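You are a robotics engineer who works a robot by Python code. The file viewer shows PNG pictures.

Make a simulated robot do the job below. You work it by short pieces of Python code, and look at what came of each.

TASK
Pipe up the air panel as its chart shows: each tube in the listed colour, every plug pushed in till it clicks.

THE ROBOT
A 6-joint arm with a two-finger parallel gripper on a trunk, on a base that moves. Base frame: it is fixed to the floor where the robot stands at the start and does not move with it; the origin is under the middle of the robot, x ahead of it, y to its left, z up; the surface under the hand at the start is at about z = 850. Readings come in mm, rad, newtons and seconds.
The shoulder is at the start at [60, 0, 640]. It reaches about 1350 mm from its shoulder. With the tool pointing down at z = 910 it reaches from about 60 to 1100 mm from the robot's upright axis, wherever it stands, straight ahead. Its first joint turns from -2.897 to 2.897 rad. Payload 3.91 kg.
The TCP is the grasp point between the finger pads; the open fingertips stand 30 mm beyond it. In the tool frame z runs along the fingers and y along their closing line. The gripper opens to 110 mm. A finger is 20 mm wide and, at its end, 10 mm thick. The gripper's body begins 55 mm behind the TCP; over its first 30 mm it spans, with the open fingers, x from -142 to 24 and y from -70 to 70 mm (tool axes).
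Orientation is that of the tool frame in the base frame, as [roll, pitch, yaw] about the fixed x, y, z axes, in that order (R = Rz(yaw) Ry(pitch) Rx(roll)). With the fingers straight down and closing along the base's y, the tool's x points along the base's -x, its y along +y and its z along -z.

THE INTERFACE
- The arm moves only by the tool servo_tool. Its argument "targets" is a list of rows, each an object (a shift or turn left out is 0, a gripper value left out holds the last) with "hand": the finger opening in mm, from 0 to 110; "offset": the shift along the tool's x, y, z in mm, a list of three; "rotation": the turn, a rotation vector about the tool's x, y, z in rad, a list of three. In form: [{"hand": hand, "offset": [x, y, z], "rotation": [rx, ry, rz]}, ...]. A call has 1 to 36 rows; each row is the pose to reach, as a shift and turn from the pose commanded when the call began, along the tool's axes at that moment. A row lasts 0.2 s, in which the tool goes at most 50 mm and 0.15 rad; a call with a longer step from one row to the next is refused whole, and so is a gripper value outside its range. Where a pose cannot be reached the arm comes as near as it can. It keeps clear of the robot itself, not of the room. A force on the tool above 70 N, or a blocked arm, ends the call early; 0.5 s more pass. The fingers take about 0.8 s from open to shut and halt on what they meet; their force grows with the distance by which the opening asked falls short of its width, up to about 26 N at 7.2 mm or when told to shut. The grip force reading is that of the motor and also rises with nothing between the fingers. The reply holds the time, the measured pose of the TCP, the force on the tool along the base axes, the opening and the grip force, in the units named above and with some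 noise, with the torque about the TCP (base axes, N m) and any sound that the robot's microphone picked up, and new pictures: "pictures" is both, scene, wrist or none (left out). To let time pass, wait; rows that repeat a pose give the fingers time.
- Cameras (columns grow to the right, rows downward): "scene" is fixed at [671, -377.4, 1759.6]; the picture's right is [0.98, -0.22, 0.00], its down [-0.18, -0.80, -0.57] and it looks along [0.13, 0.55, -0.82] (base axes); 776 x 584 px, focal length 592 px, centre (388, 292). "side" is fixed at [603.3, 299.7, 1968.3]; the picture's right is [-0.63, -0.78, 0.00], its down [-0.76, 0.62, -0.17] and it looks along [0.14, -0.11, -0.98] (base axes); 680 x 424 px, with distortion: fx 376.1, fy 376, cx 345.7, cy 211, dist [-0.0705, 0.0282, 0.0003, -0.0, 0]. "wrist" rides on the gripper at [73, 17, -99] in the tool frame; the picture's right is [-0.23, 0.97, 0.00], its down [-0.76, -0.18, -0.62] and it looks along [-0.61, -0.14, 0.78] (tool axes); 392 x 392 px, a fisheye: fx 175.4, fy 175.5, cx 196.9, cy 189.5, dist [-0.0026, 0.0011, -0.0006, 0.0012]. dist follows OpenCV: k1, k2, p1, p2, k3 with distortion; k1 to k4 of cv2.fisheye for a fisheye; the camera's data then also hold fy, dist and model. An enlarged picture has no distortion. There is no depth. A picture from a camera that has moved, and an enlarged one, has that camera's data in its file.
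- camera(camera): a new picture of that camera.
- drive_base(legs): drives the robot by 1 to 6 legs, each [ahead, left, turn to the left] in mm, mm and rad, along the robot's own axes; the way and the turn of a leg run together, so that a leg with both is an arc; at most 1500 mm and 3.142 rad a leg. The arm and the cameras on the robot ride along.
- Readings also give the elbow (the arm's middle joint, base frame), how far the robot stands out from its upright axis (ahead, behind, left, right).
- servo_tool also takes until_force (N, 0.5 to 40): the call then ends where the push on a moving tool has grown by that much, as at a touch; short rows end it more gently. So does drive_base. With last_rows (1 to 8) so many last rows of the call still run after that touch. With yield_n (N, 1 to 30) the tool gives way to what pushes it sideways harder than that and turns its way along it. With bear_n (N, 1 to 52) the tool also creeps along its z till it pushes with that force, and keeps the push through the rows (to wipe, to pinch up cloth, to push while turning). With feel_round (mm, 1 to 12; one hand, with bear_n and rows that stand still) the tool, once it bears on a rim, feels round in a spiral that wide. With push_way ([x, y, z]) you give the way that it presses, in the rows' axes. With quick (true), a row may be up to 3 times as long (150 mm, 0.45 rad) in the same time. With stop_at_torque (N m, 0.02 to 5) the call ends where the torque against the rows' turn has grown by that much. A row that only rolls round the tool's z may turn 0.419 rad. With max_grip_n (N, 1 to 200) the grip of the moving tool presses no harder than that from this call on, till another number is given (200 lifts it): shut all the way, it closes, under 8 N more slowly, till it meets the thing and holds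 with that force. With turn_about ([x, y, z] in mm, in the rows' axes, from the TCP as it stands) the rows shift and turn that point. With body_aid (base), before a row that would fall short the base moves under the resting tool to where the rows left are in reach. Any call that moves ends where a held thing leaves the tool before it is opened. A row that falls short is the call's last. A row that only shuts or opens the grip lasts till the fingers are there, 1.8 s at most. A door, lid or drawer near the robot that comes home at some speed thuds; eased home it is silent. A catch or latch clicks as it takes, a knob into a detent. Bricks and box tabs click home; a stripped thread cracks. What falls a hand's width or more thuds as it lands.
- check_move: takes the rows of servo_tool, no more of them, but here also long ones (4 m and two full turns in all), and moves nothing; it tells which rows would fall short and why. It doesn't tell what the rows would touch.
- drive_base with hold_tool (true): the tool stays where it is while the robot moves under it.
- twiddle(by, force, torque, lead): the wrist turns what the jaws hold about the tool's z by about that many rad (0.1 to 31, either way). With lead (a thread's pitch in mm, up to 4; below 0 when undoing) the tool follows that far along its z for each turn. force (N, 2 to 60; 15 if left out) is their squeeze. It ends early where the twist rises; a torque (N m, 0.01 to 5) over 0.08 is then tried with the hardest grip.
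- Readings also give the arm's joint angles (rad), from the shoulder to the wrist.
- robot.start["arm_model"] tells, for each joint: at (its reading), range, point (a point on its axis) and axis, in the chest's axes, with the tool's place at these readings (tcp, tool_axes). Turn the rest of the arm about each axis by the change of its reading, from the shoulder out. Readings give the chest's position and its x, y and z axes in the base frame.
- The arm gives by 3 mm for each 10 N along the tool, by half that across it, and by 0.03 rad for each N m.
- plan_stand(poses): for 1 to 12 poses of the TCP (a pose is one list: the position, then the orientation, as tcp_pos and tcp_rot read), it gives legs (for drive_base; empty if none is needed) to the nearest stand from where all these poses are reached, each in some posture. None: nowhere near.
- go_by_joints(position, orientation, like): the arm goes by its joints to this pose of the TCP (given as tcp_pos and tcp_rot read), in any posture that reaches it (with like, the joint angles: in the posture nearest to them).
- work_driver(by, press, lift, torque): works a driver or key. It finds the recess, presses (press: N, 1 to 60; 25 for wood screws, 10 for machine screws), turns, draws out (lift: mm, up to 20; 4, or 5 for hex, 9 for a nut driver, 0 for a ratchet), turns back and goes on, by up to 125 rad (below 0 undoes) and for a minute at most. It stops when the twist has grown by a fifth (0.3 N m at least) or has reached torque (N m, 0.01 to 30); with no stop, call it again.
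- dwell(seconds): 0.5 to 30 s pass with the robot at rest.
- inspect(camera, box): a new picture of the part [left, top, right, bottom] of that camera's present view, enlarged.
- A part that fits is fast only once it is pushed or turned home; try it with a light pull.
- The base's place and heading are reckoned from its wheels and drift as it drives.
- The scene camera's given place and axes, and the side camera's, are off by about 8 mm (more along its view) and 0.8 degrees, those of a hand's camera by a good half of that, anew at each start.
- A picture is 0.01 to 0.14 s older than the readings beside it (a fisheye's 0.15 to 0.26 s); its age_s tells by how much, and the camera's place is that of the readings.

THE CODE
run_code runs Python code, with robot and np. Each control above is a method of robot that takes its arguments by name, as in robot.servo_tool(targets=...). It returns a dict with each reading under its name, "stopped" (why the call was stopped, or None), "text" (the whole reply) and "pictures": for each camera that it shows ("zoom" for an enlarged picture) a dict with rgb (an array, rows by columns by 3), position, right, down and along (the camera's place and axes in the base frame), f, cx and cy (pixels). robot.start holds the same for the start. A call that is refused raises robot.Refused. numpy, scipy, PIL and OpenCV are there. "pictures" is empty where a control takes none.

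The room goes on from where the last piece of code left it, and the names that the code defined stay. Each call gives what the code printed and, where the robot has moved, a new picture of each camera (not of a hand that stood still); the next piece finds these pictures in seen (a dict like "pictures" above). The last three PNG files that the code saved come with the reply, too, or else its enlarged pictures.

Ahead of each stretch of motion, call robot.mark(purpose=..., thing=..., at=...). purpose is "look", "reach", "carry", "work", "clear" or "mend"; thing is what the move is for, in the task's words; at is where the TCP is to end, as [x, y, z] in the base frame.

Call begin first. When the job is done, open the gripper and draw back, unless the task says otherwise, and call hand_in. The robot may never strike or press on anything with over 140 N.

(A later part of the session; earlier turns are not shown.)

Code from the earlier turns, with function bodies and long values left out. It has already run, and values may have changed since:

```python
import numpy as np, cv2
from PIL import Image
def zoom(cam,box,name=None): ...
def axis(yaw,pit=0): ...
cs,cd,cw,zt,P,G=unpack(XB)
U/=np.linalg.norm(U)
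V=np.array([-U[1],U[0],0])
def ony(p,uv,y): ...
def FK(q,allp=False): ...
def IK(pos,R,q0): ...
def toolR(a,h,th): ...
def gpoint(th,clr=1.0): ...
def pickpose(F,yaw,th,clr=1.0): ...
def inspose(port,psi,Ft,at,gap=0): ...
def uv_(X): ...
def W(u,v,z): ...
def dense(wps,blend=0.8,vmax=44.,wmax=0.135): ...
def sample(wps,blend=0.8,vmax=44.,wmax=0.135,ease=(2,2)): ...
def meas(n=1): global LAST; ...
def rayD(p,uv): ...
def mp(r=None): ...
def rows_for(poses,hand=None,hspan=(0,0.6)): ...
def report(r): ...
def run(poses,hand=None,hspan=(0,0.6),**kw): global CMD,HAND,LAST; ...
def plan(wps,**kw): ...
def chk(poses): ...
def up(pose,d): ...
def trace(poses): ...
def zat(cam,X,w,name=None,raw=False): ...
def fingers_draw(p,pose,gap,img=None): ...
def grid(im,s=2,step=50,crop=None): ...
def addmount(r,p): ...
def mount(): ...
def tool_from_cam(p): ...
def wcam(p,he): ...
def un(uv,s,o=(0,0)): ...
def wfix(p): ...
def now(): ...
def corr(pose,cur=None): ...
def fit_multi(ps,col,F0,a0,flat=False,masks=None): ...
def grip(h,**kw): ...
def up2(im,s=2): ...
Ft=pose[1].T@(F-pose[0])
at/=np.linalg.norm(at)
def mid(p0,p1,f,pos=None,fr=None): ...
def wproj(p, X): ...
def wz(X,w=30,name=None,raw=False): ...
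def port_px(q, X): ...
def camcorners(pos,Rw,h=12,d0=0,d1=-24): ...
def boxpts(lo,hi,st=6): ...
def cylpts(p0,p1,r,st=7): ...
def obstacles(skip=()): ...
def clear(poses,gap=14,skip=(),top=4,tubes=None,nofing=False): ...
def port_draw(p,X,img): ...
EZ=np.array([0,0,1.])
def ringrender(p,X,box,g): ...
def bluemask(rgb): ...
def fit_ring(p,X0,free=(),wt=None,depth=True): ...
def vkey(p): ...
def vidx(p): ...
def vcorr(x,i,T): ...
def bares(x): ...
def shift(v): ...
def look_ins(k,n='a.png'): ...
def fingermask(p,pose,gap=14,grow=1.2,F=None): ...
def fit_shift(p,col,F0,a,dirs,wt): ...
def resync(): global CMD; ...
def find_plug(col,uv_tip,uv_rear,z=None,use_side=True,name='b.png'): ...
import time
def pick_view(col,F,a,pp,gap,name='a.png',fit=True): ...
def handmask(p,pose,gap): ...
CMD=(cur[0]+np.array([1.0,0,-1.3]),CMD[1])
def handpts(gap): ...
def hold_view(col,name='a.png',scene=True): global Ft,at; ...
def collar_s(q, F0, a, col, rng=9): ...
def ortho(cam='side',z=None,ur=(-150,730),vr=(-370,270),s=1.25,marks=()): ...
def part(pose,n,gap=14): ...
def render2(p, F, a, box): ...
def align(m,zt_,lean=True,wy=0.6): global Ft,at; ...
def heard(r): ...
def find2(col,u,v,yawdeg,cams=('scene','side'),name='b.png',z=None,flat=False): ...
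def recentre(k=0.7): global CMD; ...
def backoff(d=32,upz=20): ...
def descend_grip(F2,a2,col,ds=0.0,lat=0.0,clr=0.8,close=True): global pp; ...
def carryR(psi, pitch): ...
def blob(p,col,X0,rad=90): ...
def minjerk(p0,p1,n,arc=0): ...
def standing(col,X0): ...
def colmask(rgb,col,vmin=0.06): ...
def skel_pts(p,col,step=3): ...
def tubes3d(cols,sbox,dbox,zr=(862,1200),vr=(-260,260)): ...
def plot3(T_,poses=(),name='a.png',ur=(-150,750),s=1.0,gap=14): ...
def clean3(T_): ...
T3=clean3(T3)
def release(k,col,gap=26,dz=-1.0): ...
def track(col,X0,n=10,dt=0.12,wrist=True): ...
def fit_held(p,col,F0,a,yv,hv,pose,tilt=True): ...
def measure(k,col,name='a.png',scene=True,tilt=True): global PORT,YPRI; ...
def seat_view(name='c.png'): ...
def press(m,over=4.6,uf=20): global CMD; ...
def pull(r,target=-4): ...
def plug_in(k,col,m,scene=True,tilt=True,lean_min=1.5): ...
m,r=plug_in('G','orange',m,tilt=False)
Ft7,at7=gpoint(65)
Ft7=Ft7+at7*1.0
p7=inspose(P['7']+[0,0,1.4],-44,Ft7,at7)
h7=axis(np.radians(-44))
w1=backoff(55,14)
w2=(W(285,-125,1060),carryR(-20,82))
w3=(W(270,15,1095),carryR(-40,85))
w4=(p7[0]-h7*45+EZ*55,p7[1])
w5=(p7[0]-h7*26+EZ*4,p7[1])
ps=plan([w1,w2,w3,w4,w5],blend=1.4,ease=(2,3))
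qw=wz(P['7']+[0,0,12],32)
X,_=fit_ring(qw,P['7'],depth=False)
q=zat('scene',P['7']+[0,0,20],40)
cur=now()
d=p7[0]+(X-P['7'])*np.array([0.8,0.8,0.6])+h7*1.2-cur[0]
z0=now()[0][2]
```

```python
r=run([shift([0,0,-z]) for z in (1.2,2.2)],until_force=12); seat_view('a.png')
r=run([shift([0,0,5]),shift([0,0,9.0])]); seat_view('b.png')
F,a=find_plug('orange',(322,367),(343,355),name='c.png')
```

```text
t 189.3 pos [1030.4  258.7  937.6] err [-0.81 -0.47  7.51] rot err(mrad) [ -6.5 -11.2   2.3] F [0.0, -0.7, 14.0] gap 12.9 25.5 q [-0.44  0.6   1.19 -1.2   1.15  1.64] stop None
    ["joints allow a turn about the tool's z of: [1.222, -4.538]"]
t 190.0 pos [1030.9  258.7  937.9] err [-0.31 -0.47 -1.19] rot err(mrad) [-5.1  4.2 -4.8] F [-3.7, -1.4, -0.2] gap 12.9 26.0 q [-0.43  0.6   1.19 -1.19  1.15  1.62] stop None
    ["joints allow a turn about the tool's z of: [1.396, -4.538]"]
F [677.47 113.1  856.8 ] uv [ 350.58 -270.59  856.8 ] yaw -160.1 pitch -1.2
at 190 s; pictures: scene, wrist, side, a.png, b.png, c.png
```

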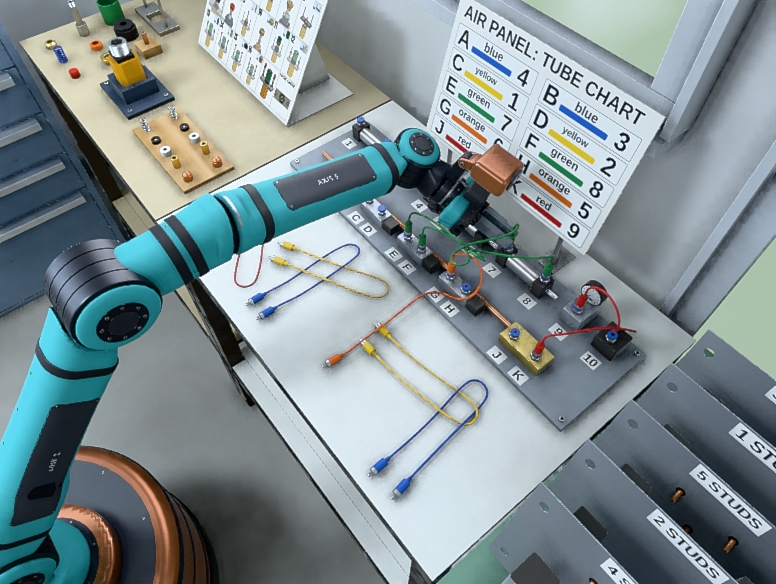

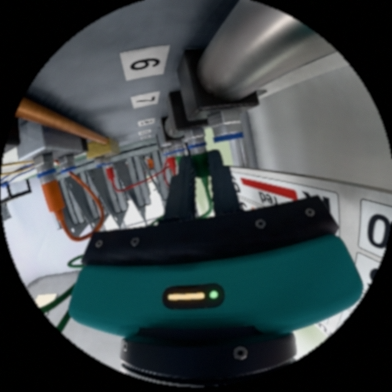

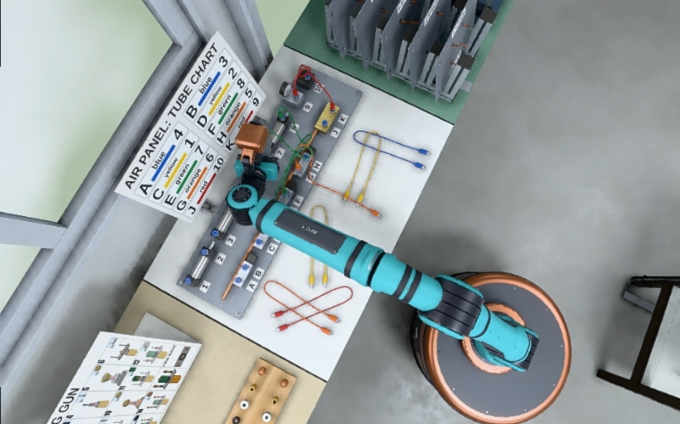

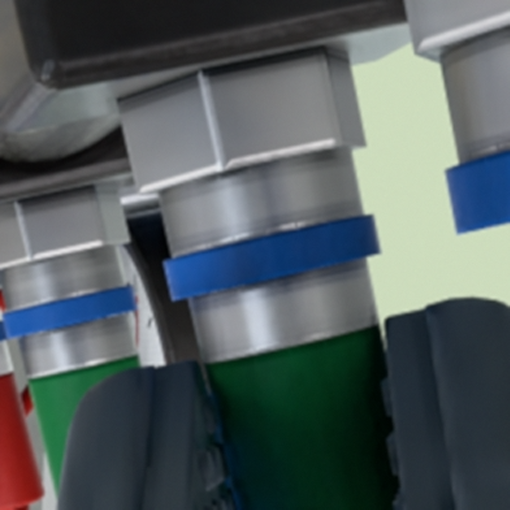

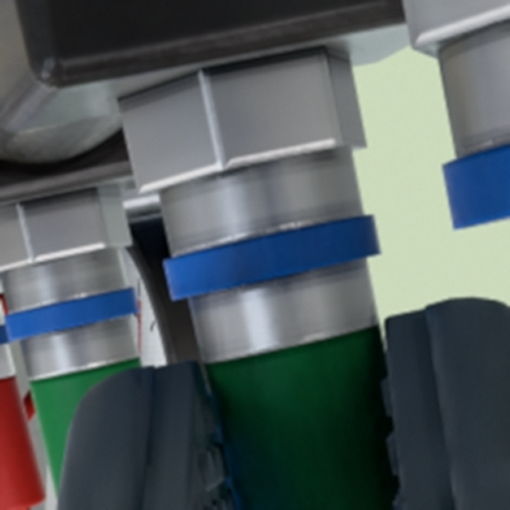

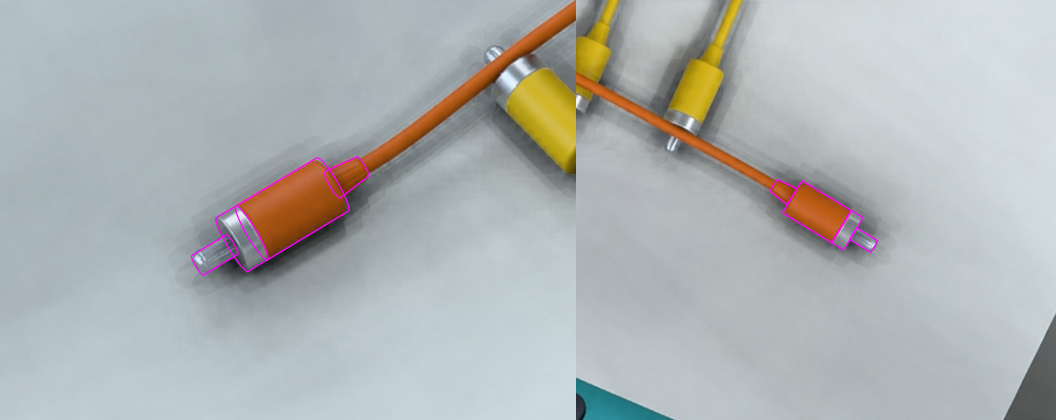

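```python
yaw=np.arctan2(a[1],a[0]); F[2]=zt+7; TH=66; pp=pickpose(F,yaw,TH,0.8)
Ft2,at2=gpoint(TH)
for psi in (-50,-47,-44,-41): ip=inspose(P['6'],psi,Ft2,at2); print(psi,clear([ip],skip=('6',),top=5,tubes=T3))
r=release('7','green',gap=24,dz=-0.3)
w1=backoff(24,14); w2=(w1[0]+EZ*110-U*45-V*20,CMD[1]); w3=mid(CMD,pp,0.5,pos=W(290,-120,1090),fr=0.35); w4=mid(CMD,pp,0.5,pos=W(340,-250,1000),fr=0.9)
ps=plan([w1,w2,w3,w4,up(pp,60),up(pp,18)],blend=1.4); print(clear(ps[1:],gap=24,tubes=T3,top=4))
robot.mark(purpose='reach',thing='orange tube, second plug',at=[float(v) for v in pp[0]])
r=run(ps,hand=27,hspan=(0.5,0.55))
F2,a2=pick_view('orange',F,axis(yaw),pp,27,name='b.png')
if np.linalg.norm(F2-F)<3: r=descend_grip(F2,a2,'orange',ds=0.7,clr=0.6)
```

```text
-50 [('cam', 'blk4', -0.1, 0), ('cam', 'cyl', 3.4, 0), ('cam', 'port4', 4.4, 0), ('stalk', 'blk4', 11.8, 0), ('stalk', 'port4', 14.0, 0)]
-47 [('cam', 'blk4', 6.2, 0), ('cam', 'cyl', 10.7, 0), ('cam', 'port4', 12.2, 0), ('fing', 'blk6', 17.3, 0), ('stalk', 'blk4', 18.0, 0)]
-44 [('cam', 'blk4', 13.4, 0), ('body', 'green', 16.2, 0), ('cam', 'cyl', 17.1, 0), ('fing', 'blk6', 17.3, 0), ('body', 'portE', 18.3, 0)]
-41 [('body', 'green', 12.3, 0), ('body', 'portE', 15.0, 0), ('fing', 'blk6', 17.3, 0), ('body', 'portF', 20.3, 0), ('cam', 'blk4', 20.9, 0)]
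t 191.2 pos [1030.   259.   938.8] err [-1.21 -0.17  0.01] rot err(mrad) [-2.2  5.5 -2.1] F [0.3, 1.1, 0.3] gap 24.2 0.0 q [-0.43  0.6   1.19 -1.19  1.15  1.62] stop None
    ["joints allow a turn about the tool's z of: [1.396, -4.538]"]
[('body', 'green', 8.2, 0), ('orange', 'green', 12.0, 12), ('fing', 'port7', 17.6, 0), ('fing', 'table', 18.8, 18)]
t 195.8 pos [701.5 121.  901.2] err [ 0.86 -0.47  0.73] rot err(mrad) [ 2.  -1.3 -1. ] F [-0.4, 0.3, 0.3] gap 26.9 0.1 q [-0.2   0.25  1.61 -0.06  1.69 -0.14] stop None
    ["joints allow a turn about the tool's z of: [3.142, -2.793]"]
wrist sees plug at [-1.68 -1.86  0.  ] yaw 0.3
t 197.0 pos [700.3 122.  882.6] err [0.28 0.25 0.75] rot err(mrad) [ 2.2  0.9 -0.4] F [0.5, -0.4, 0.7] gap 26.9 0.0 q [-0.21  0.26  1.63 -0.06  1.66 -0.14] stop None
    ["joints allow a turn about the tool's z of: [3.142, -2.793]"]
t 197.6 pos [700.  121.9 882.2] err [-0.02  0.15  0.35] rot err(mrad) [-1.2  1.8 -0.1] F [0.4, 0.2, -0.4] gap 12.7 25.9 q [-0.21  0.26  1.63 -0.06  1.66 -0.14] stop None
    ['mean force: [0.12, -0.24, 0.07]', "joints allow a turn about the tool's z of: [3.142, -2.793]"]
s 0.5999999999999659 Ft [12.13  0.   34.8 ] nominal [12.15  0.   33.29] theta 65.99130296378246
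at 198 s; pictures: scene, wrist, side, b.png, a.png
```

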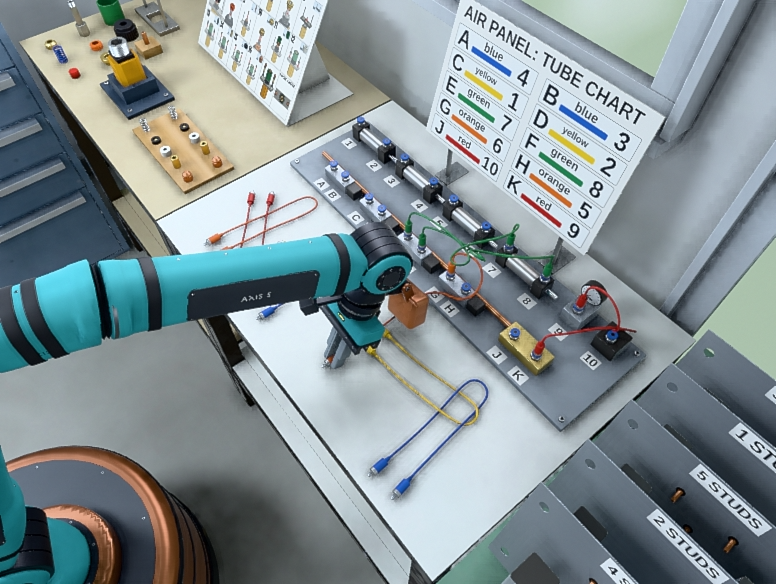

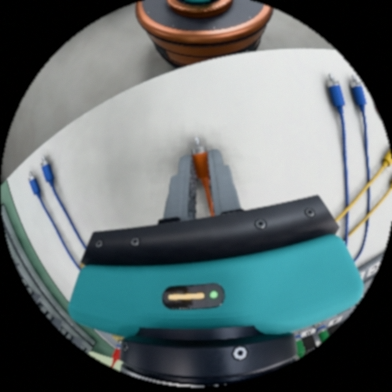

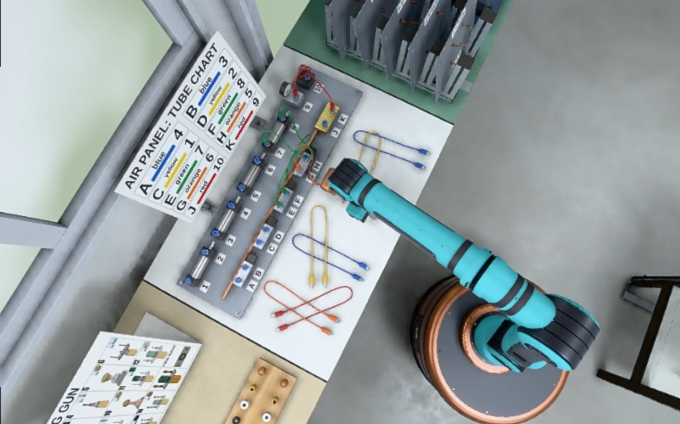

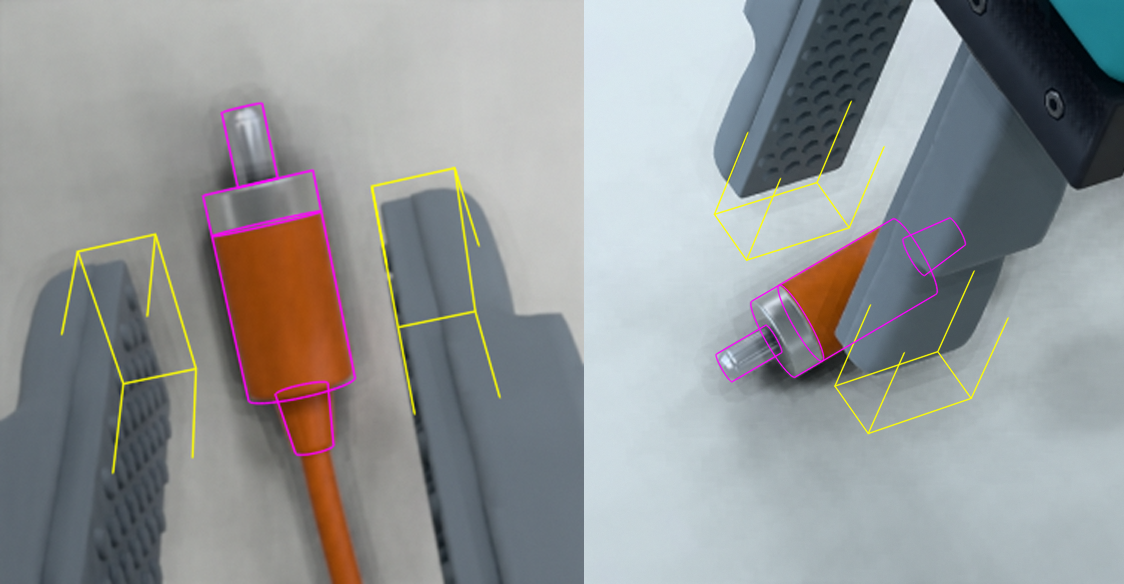

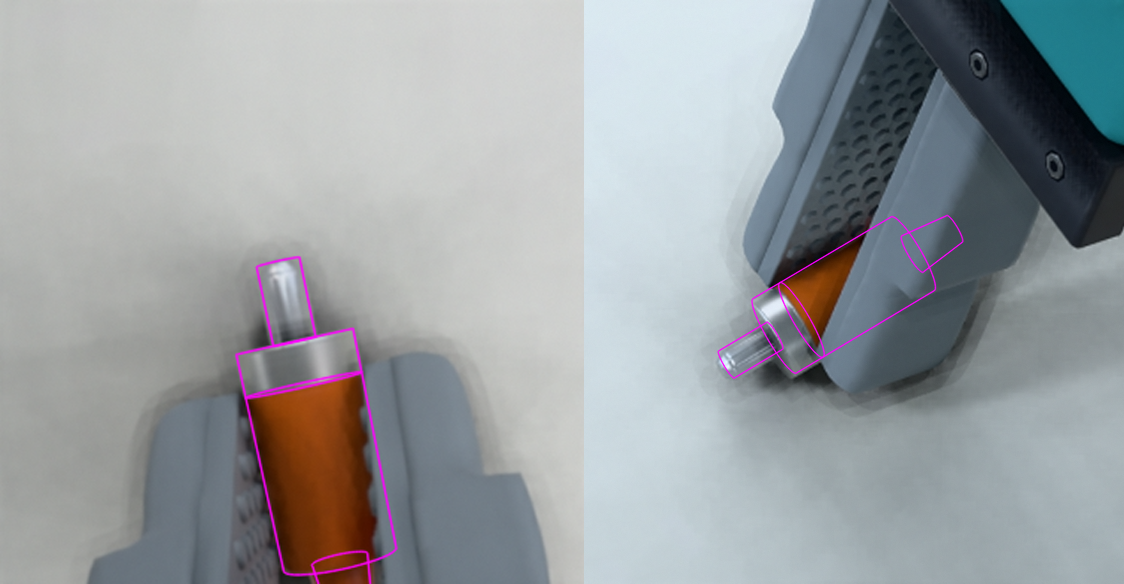

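```python
PSI=-43
hov=inspose(P['6'],PSI,Ft,at,gap=9+6)
pre=(hov[0]-U*22-V*4+EZ*62,hov[1])
wps=[(CMD[0]+EZ*60,CMD[1]),(W(215,-160,1065),carryR(-12,48)),(W(195,15,1085),carryR(-38,80)),pre]
ps=plan(wps,blend=1.5,vmax=36,ease=(2,2)); trace(ps); print(clear(ps[1:],skip=('6',),tubes=T3,top=5))
robot.mark(purpose='carry',thing='orange tube, plug for port 6',at=[float(v) for v in hov[0]])
r=run(ps); time.sleep(0.5)
Image.fromarray(zoom('scene',[330,130,580,320])['rgb']).save('a.png')
Image.fromarray(zoom('side',[215,120,365,260])['rgb']).save('b.png')
```

```text
n 21 qmin [-0.6   0.11  1.08 -1.16  1.19 -0.14] qmax [-0.21  0.59  1.61 -0.04  1.72  1.55] max step [0.04 0.06 0.07 0.13 0.08 0.14]
[('orange', 'green', 9.7, 3), ('body', 'chart', 30.5, 19), ('fing', 'table', 33.5, 0), ('wrist', 'green', 52.0, 0), ('body', 'green', 52.8, 19)]
t 202.4 pos [ 991.8  334.1 1014.6] err [1.32 0.45 0.82] rot err(mrad) [ 1.4  2.5 -0.6] F [0.1, -0.3, 0.1] gap 12.7 26.1 q [-0.53  0.58  1.09 -1.16  1.26  1.54] stop None
    ["joints allow a turn about the tool's z of: [1.396, -4.538]"]
at 203 s; pictures: scene, wrist, side, a.png, b.png
```

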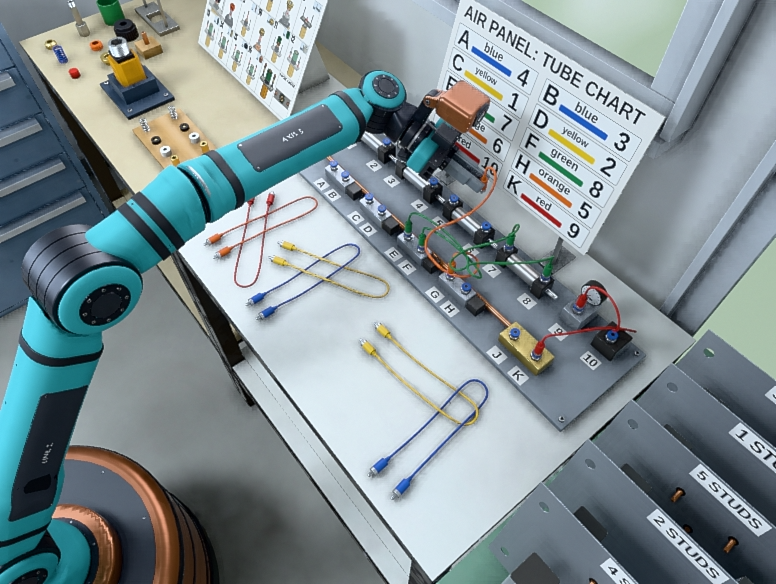

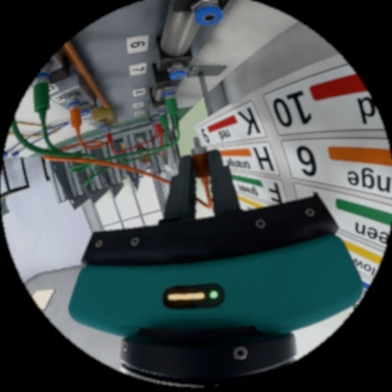

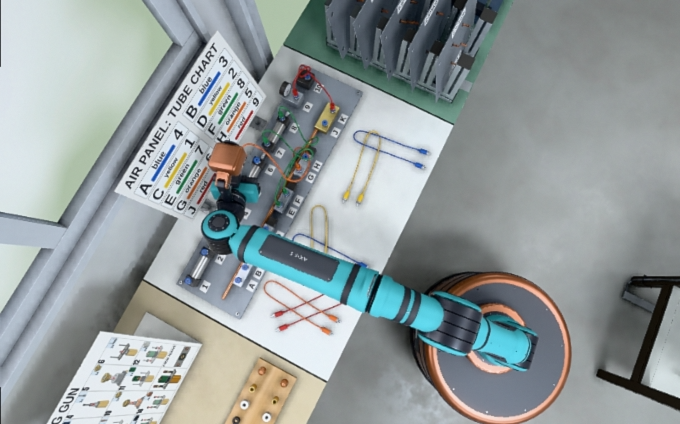

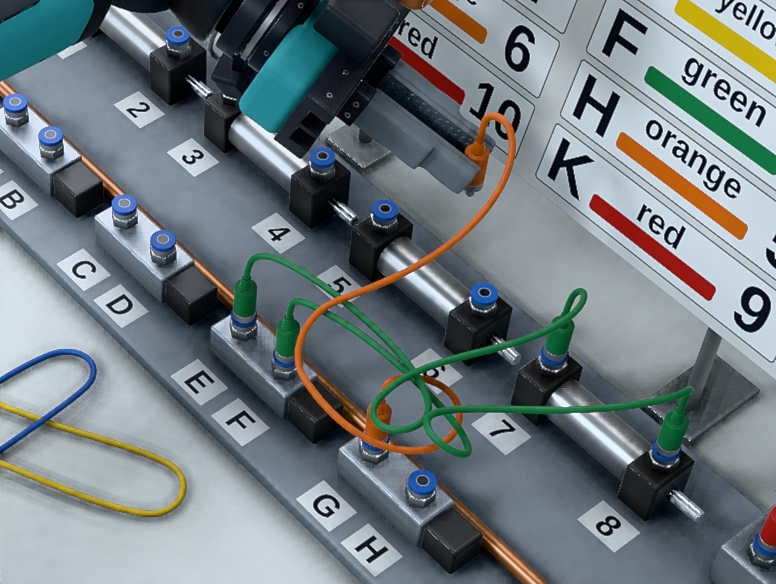

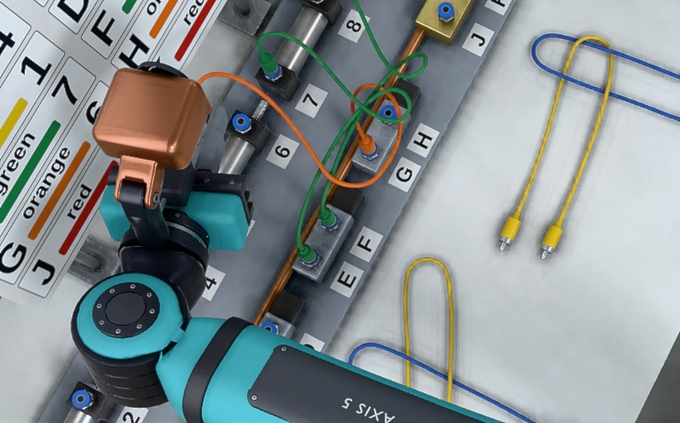

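```python
recentre()
r=run(plan([up(hov,22),hov],blend=1.2,vmax=30,ease=(1,3))); time.sleep(0.3)
m=measure('6','orange')
```

```text
t 204.3 pos [1003.2  316.5  952.2] err [0.03 1.26 0.42] rot err(mrad) [ 1.4  2.5 -0.6] F [0.4, 0.1, 0.5] gap 12.7 25.9 q [-0.5   0.59  1.18 -1.2   1.2   1.64] stop None
    ["joints allow a turn about the tool's z of: [1.222, -4.538]"]
slip -0.2 model y,h,z [ 0.24 -1.65 14.95]  wrist y,z [ 0.6  18.13]
scene y,h of collar [-0.83 -1.23]  h of grip point -1.26 lean in grip 0.1 deg axis [    0.     1. -1000.]
at 204 s; pictures: scene, wrist, side, a.png
```

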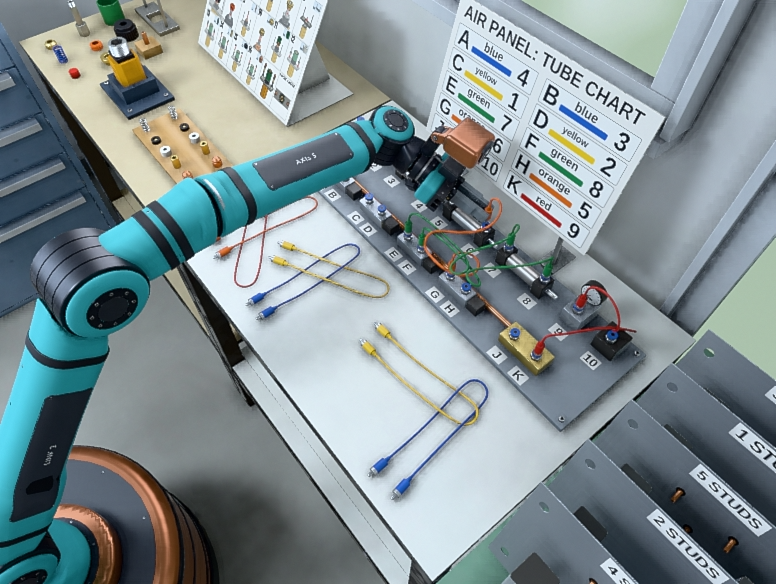

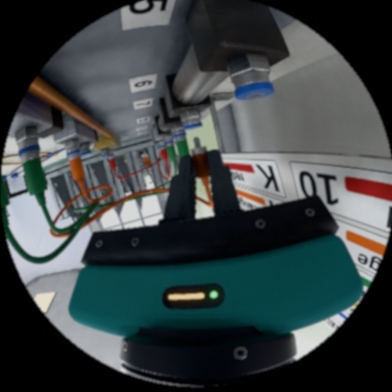

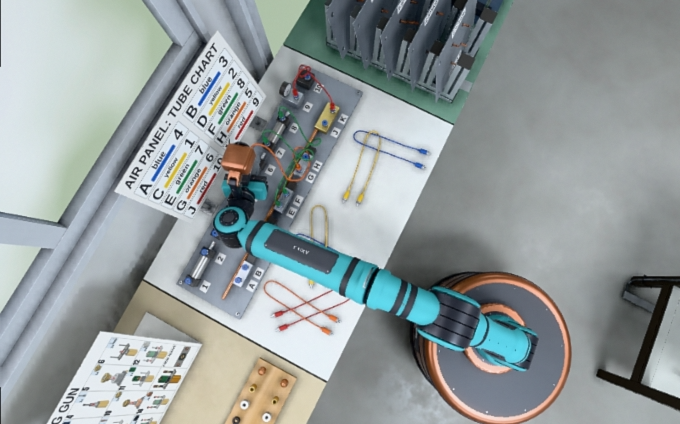

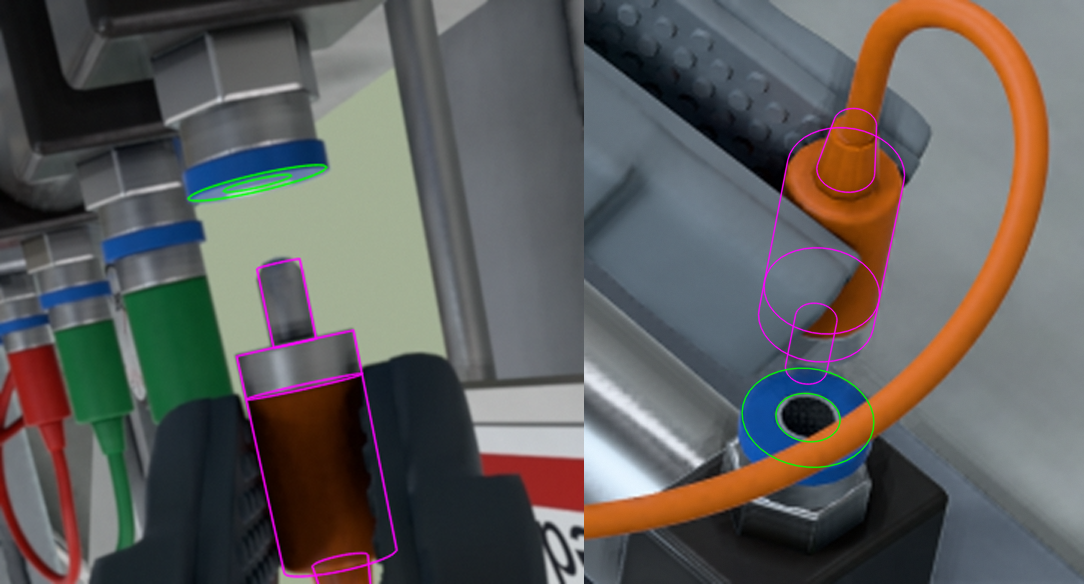

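```python
m=measure('6','orange')
m['z']=min(m['z'],17.0)
m,r=plug_in('6','orange',m)
```

```text
slip -0.2 model y,h,z [ 0.24 -1.65 14.95]  wrist y,z [ 0.6  18.13]
scene y,h of collar [-0.83 -1.24]  h of grip point -1.26 lean in grip 0.1 deg axis [   -0.     1. -1000.]
t 205.1 pos [1003.6  315.6  944.8] err [-0.53  1.17 -0.98] rot err(mrad) [0.  1.  3.4] F [-0.3, -1.0, 0.5] gap 12.7 26.0 q [-0.5   0.59  1.19 -1.2   1.2   1.65] stop None
    ["joints allow a turn about the tool's z of: [1.222, -4.538]"]
slip 0.0 model y,h,z [ 0.14  0.48 10.51]  wrist y,z [ 0.44 10.54]
scene y,h of collar [-0.33 -0.33]  h of grip point -0.33 lean in grip 0.0 deg axis [   -1.    -0. -1000.]
t 207.2 pos [1004.   315.5  936.4] err [-0.33  1.33  5.76] rot err(mrad) [-5.6 -8.7  0.1] F [-0.9, -1.0, 15.1] gap 12.7 25.7 q [-0.5   0.6   1.2  -1.22  1.19  1.68] stop None
    ["joints allow a turn about the tool's z of: [1.222, -4.538]", 'heard: snap']
torque [-0.27, -0.17, -0.02]
t 207.8 pos [1004.4  315.4  936.6] err [ 0.07  1.23 -2.24] rot err(mrad) [-3.4  1.5 -2. ] F [-2.3, -1.9, 1.0] gap 12.7 26.2 q [-0.5   0.6   1.2  -1.21  1.19  1.66] stop None
    ["joints allow a turn about the tool's z of: [1.222, -4.538]"]
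pull: rose 0.6 for 8.2 commanded
at 208 s; pictures: scene, wrist, side, a.png, b.png, c.png
```

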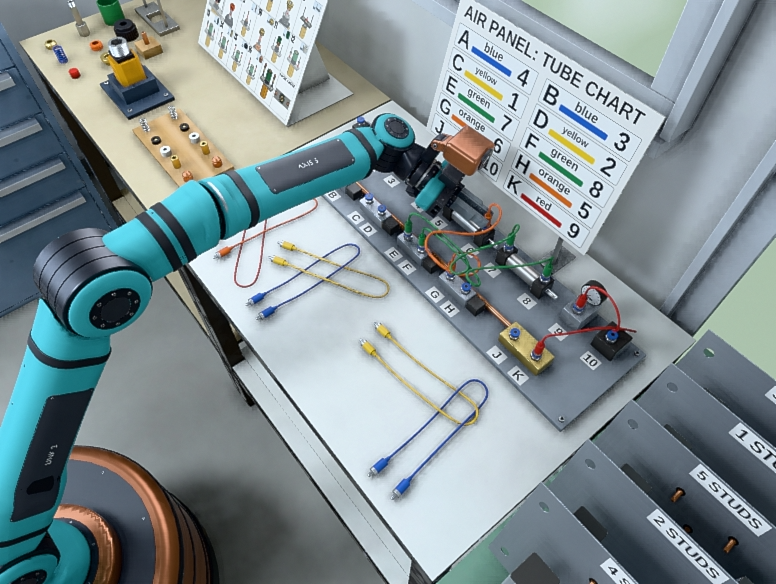

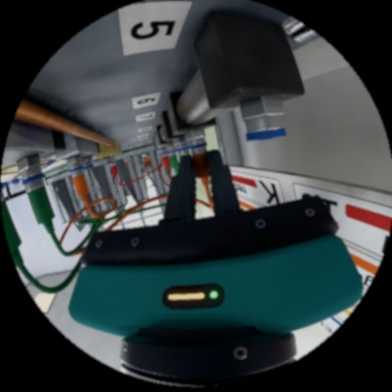

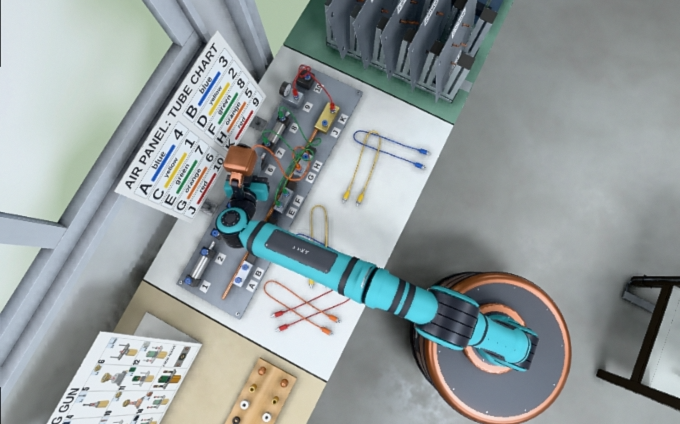

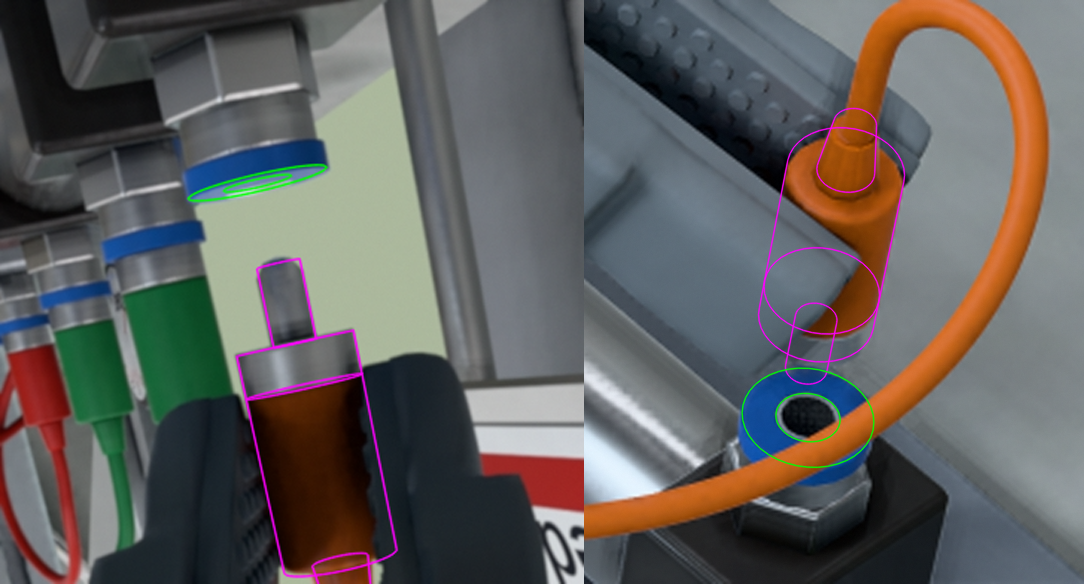

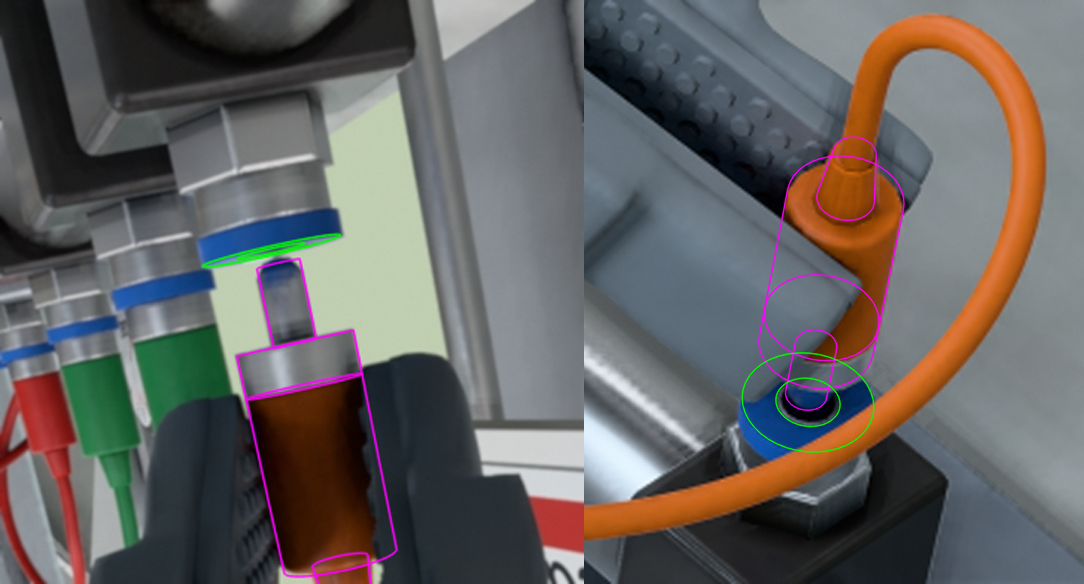

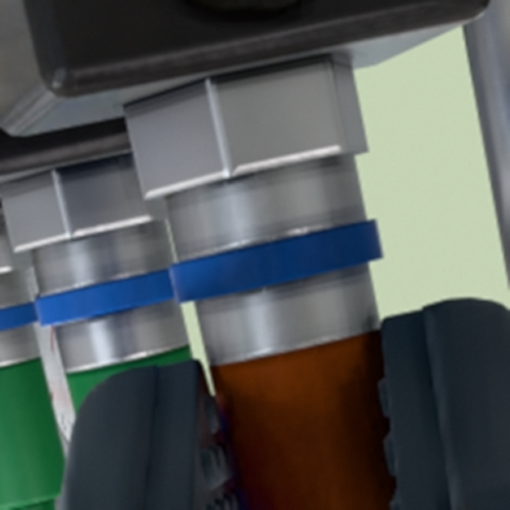

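```python
r=run([shift([0,0,0.8]),shift([0,0,1.5])])
def pull(r,target=-4):
    far=np.hypot(*CMD[0][:2])>1020
    d=min(10,4.0+(r['ft_force'][2]-target)*0.22+(1.4 if far else 0))
    z0=now()[0][2]; r=run([shift([0,0,d*0.6]),shift([0,0,d])]); print('pull: rose %.1f for %.1f commanded'%(now()[0][2]-z0,d)); return r
F,a=find2('orange',*uv_(G['o1b'])[:2],-155,name='c.png')
yaw=np.arctan2(a[1],a[0]); F[2]=zt+7; TH=66; pp=pickpose(F,yaw,TH,0.8)
if r['ft_force'][2]<-1.5:
    r=release('6','orange',gap=24,dz=-1.5)
    w1=backoff(24,14); w2=(w1[0]+EZ*75-U*60-V*25,CMD[1]); w3=mid(CMD,pp,0.5,pos=W(140,-100,1060),fr=0.35); w4=mid(CMD,pp,0.5,pos=W(45,-255,990),fr=0.9)
    ps=plan([w1,w2,w3,w4,up(pp,55),up(pp,18)],blend=1.4,ease=(2,3)); trace(ps); print(clear(ps[1:],gap=24,tubes=T3,top=4))
    robot.mark(purpose='reach',thing='orange tube, first plug',at=[float(v) for v in pp[0]])
    r=run(ps,hand=27,hspan=(0.5,0.55))
    F2,a2=pick_view('orange',F,axis(yaw),pp,27,name='b.png')
    if np.linalg.norm(F2-F)<3.5: r=descend_grip(F2,a2,'orange',ds=0.7,clr=0.6)
```

```text
t 208.3 pos [1004.5  315.3  936.7] err [ 0.17  1.13 -3.64] rot err(mrad) [ 0.7  5.9 -0.9] F [-1.0, -1.3, -6.5] gap 12.7 26.1 q [-0.5   0.6   1.2  -1.2   1.19  1.66] stop None
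    ["joints allow a turn about the tool's z of: [1.222, -4.538]"]
F [518.17 396.22 856.88] uv [  26.99 -299.32  856.88] yaw -155.9 pitch -1.3
t 209.4 pos [1004.8  314.   937. ] err [ 0.47 -0.17 -1.84] rot err(mrad) [-0.6  1.6 -0.4] F [-0.9, 0.1, -0.2] gap 23.6 0.0 q [-0.5   0.6   1.2  -1.2   1.19  1.66] stop None
    ["joints allow a turn about the tool's z of: [1.222, -4.538]"]
n 21 qmin [-0.67  0.19  1.16 -1.2   1.2   0.24] qmax [-0.51  0.6   1.66  0.1   1.72  1.65] max step [0.03 0.06 0.05 0.1  0.05 0.11]
[('body', 'green', 18.4, 0), ('fing', 'table', 18.8, 19), ('fing', 'port6', 19.7, 0), ('body', 'portE', 28.9, 0)]
t 214.2 pos [538.8 406.9 901.9] err [-1.86  0.6   1.43] rot err(mrad) [-1.4  1.7 -0.6] F [0.3, 0.7, -0.1] gap 26.8 0.1 q [-0.67  0.21  1.66  0.1   1.68  0.24] stop None
    ["joints allow a turn about the tool's z of: [2.618, -3.142]"]
wrist sees plug at [-0.96 -0.01  0.  ] yaw -0.0
t 215.3 pos [541.  407.  881.4] err [-0.37  1.08  0.75] rot err(mrad) [-1.4  1.7 -2.3] F [0.9, -0.2, 0.8] gap 26.8 0.1 q [-0.67  0.22  1.69  0.1   1.64  0.23] stop None
    ["joints allow a turn about the tool's z of: [2.618, -3.142]"]
t 215.8 pos [541.5 407.2 881.4] err [0.13 1.28 0.75] rot err(mrad) [-1.4  1.7 -0.3] F [-0.7, 1.4, 2.5] gap 12.9 26.1 q [-0.67  0.22  1.69  0.1   1.64  0.23] stop None
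    ['mean force: [-0.15, 0.73, 1.29]', "joints allow a turn about the tool's z of: [2.618, -3.142]"]
s 0.3999999999999666 Ft [13.04  0.   32.28] nominal [12.15  0.   33.29] theta 65.90406827760735
at 216 s; pictures: scene, wrist, side, c.png, b.png, a.png
```

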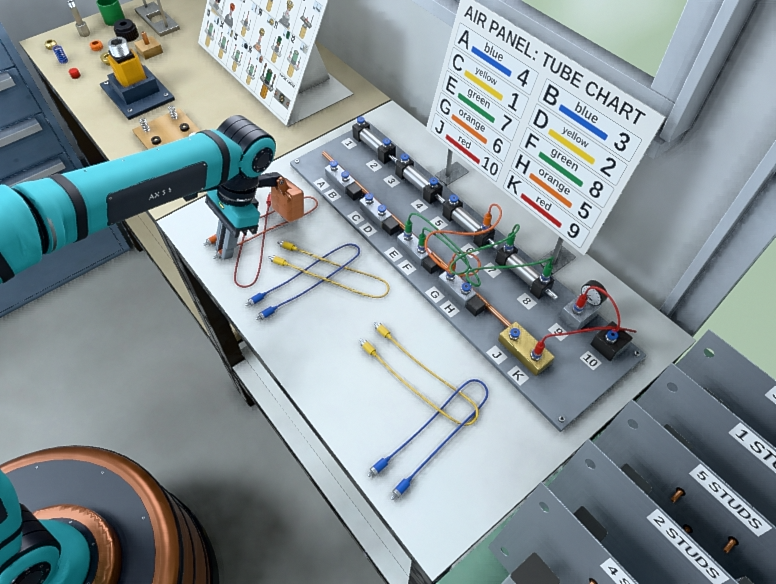

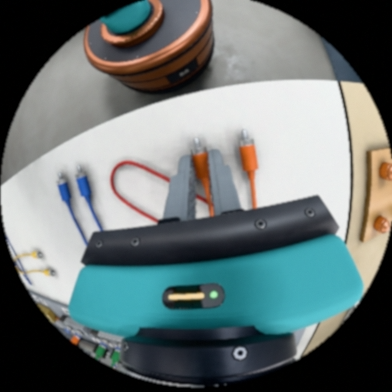

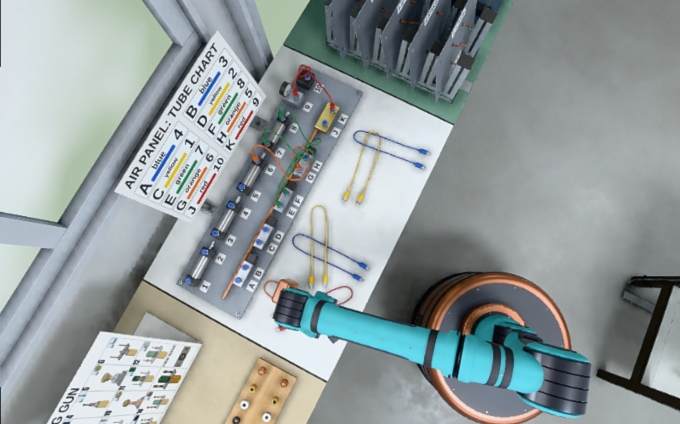

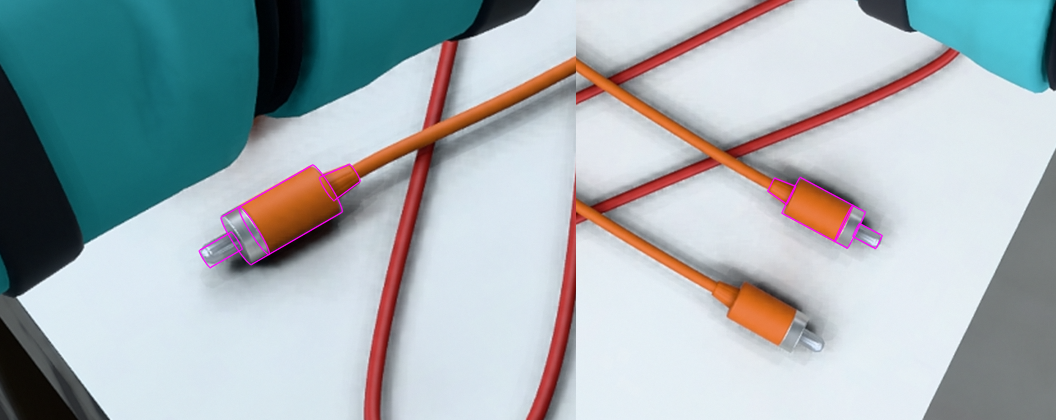

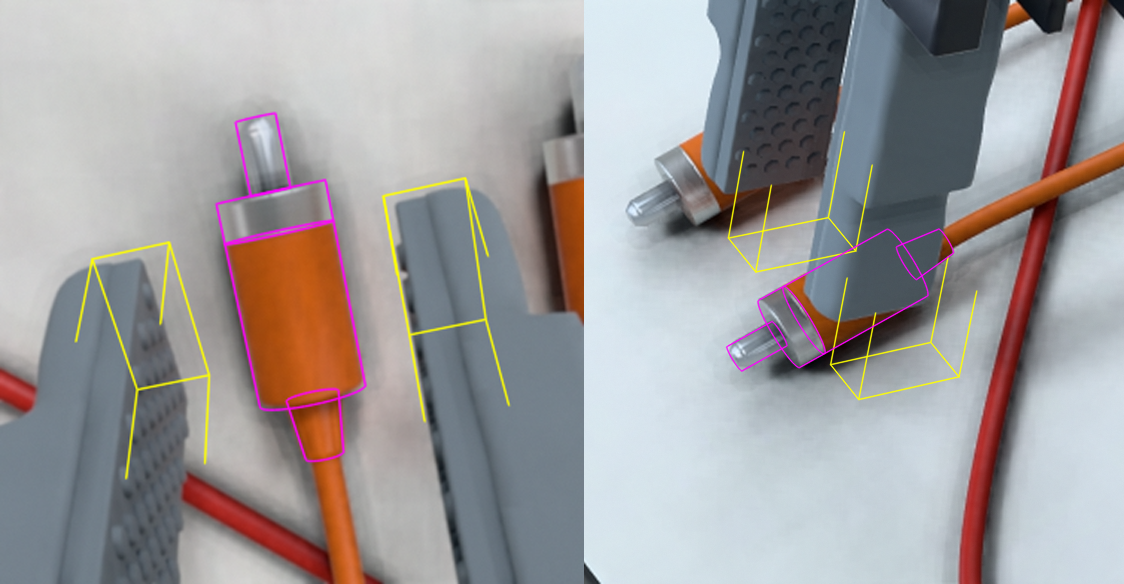

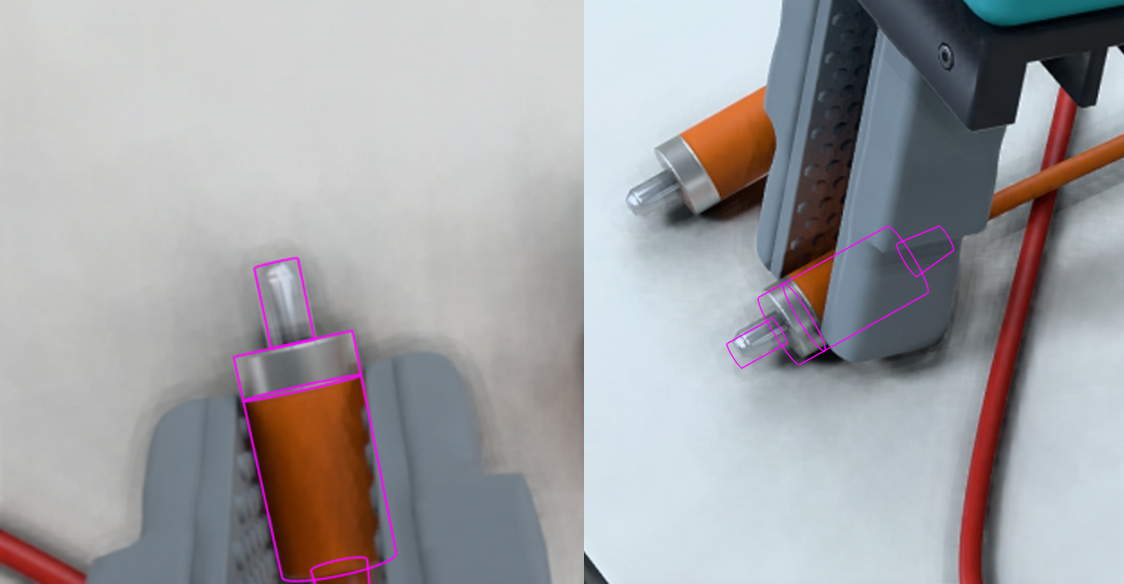

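```python
T3,ps_,pd_=tubes3d(['green','orange'],[395,190,565,320],[250,105,335,225],vr=(-120,165),zr=(905,1130)); T3=clean3(T3)
T3={c:X[(X-P['A'])@U>225] for c,X in T3.items()}
plot3(T3,[inspose(P['H'],12,Ft,at)],name='a.png',ur=(150,600),s=1.3)
Image.fromarray(np.hstack([zat('scene',P['H']+[-10,15,50],60)['rgb'][80:503,100:700],zat('side',P['H']+[-10,15,50],45)['rgb'][:423,100:600]])).save('b.png')
wps=[(CMD[0]+EZ*50,CMD[1]),(W(5,-240,1120),carryR(28,25)),(W(-12,-245,1300),carryR(28,45))]
ps=plan(wps,blend=1.5,vmax=30); trace(ps)
robot.mark(purpose='carry',thing='orange tube, plug for port H',at=[float(v) for v in P['H']+[0,0,35]])
r=run(ps); time.sleep(0.5)
Image.fromarray(zoom('scene',[160,150,400,340])['rgb']).save('c.png')
```

```text
n 17 qmin [-0.78  0.12  1.02 -0.1   1.65  0.23] qmax [-0.67  0.22  1.67  0.1   1.71  0.26] max step [0.01 0.02 0.05 0.02 0.03 0.01]
t 219.9 pos [ 552.4  454.9 1300.2] err [0.76 0.8  0.2 ] rot err(mrad) [-4.4  3.1  1. ] F [-0.7, 0.4, -0.9] gap 12.9 25.9 q [-0.78  0.12  1.02 -0.1   1.66  0.26] stop None
    ["joints allow a turn about the tool's z of: [2.618, -3.142]"]
at 220 s; pictures: scene, wrist, side, a.png, b.png, c.png
```

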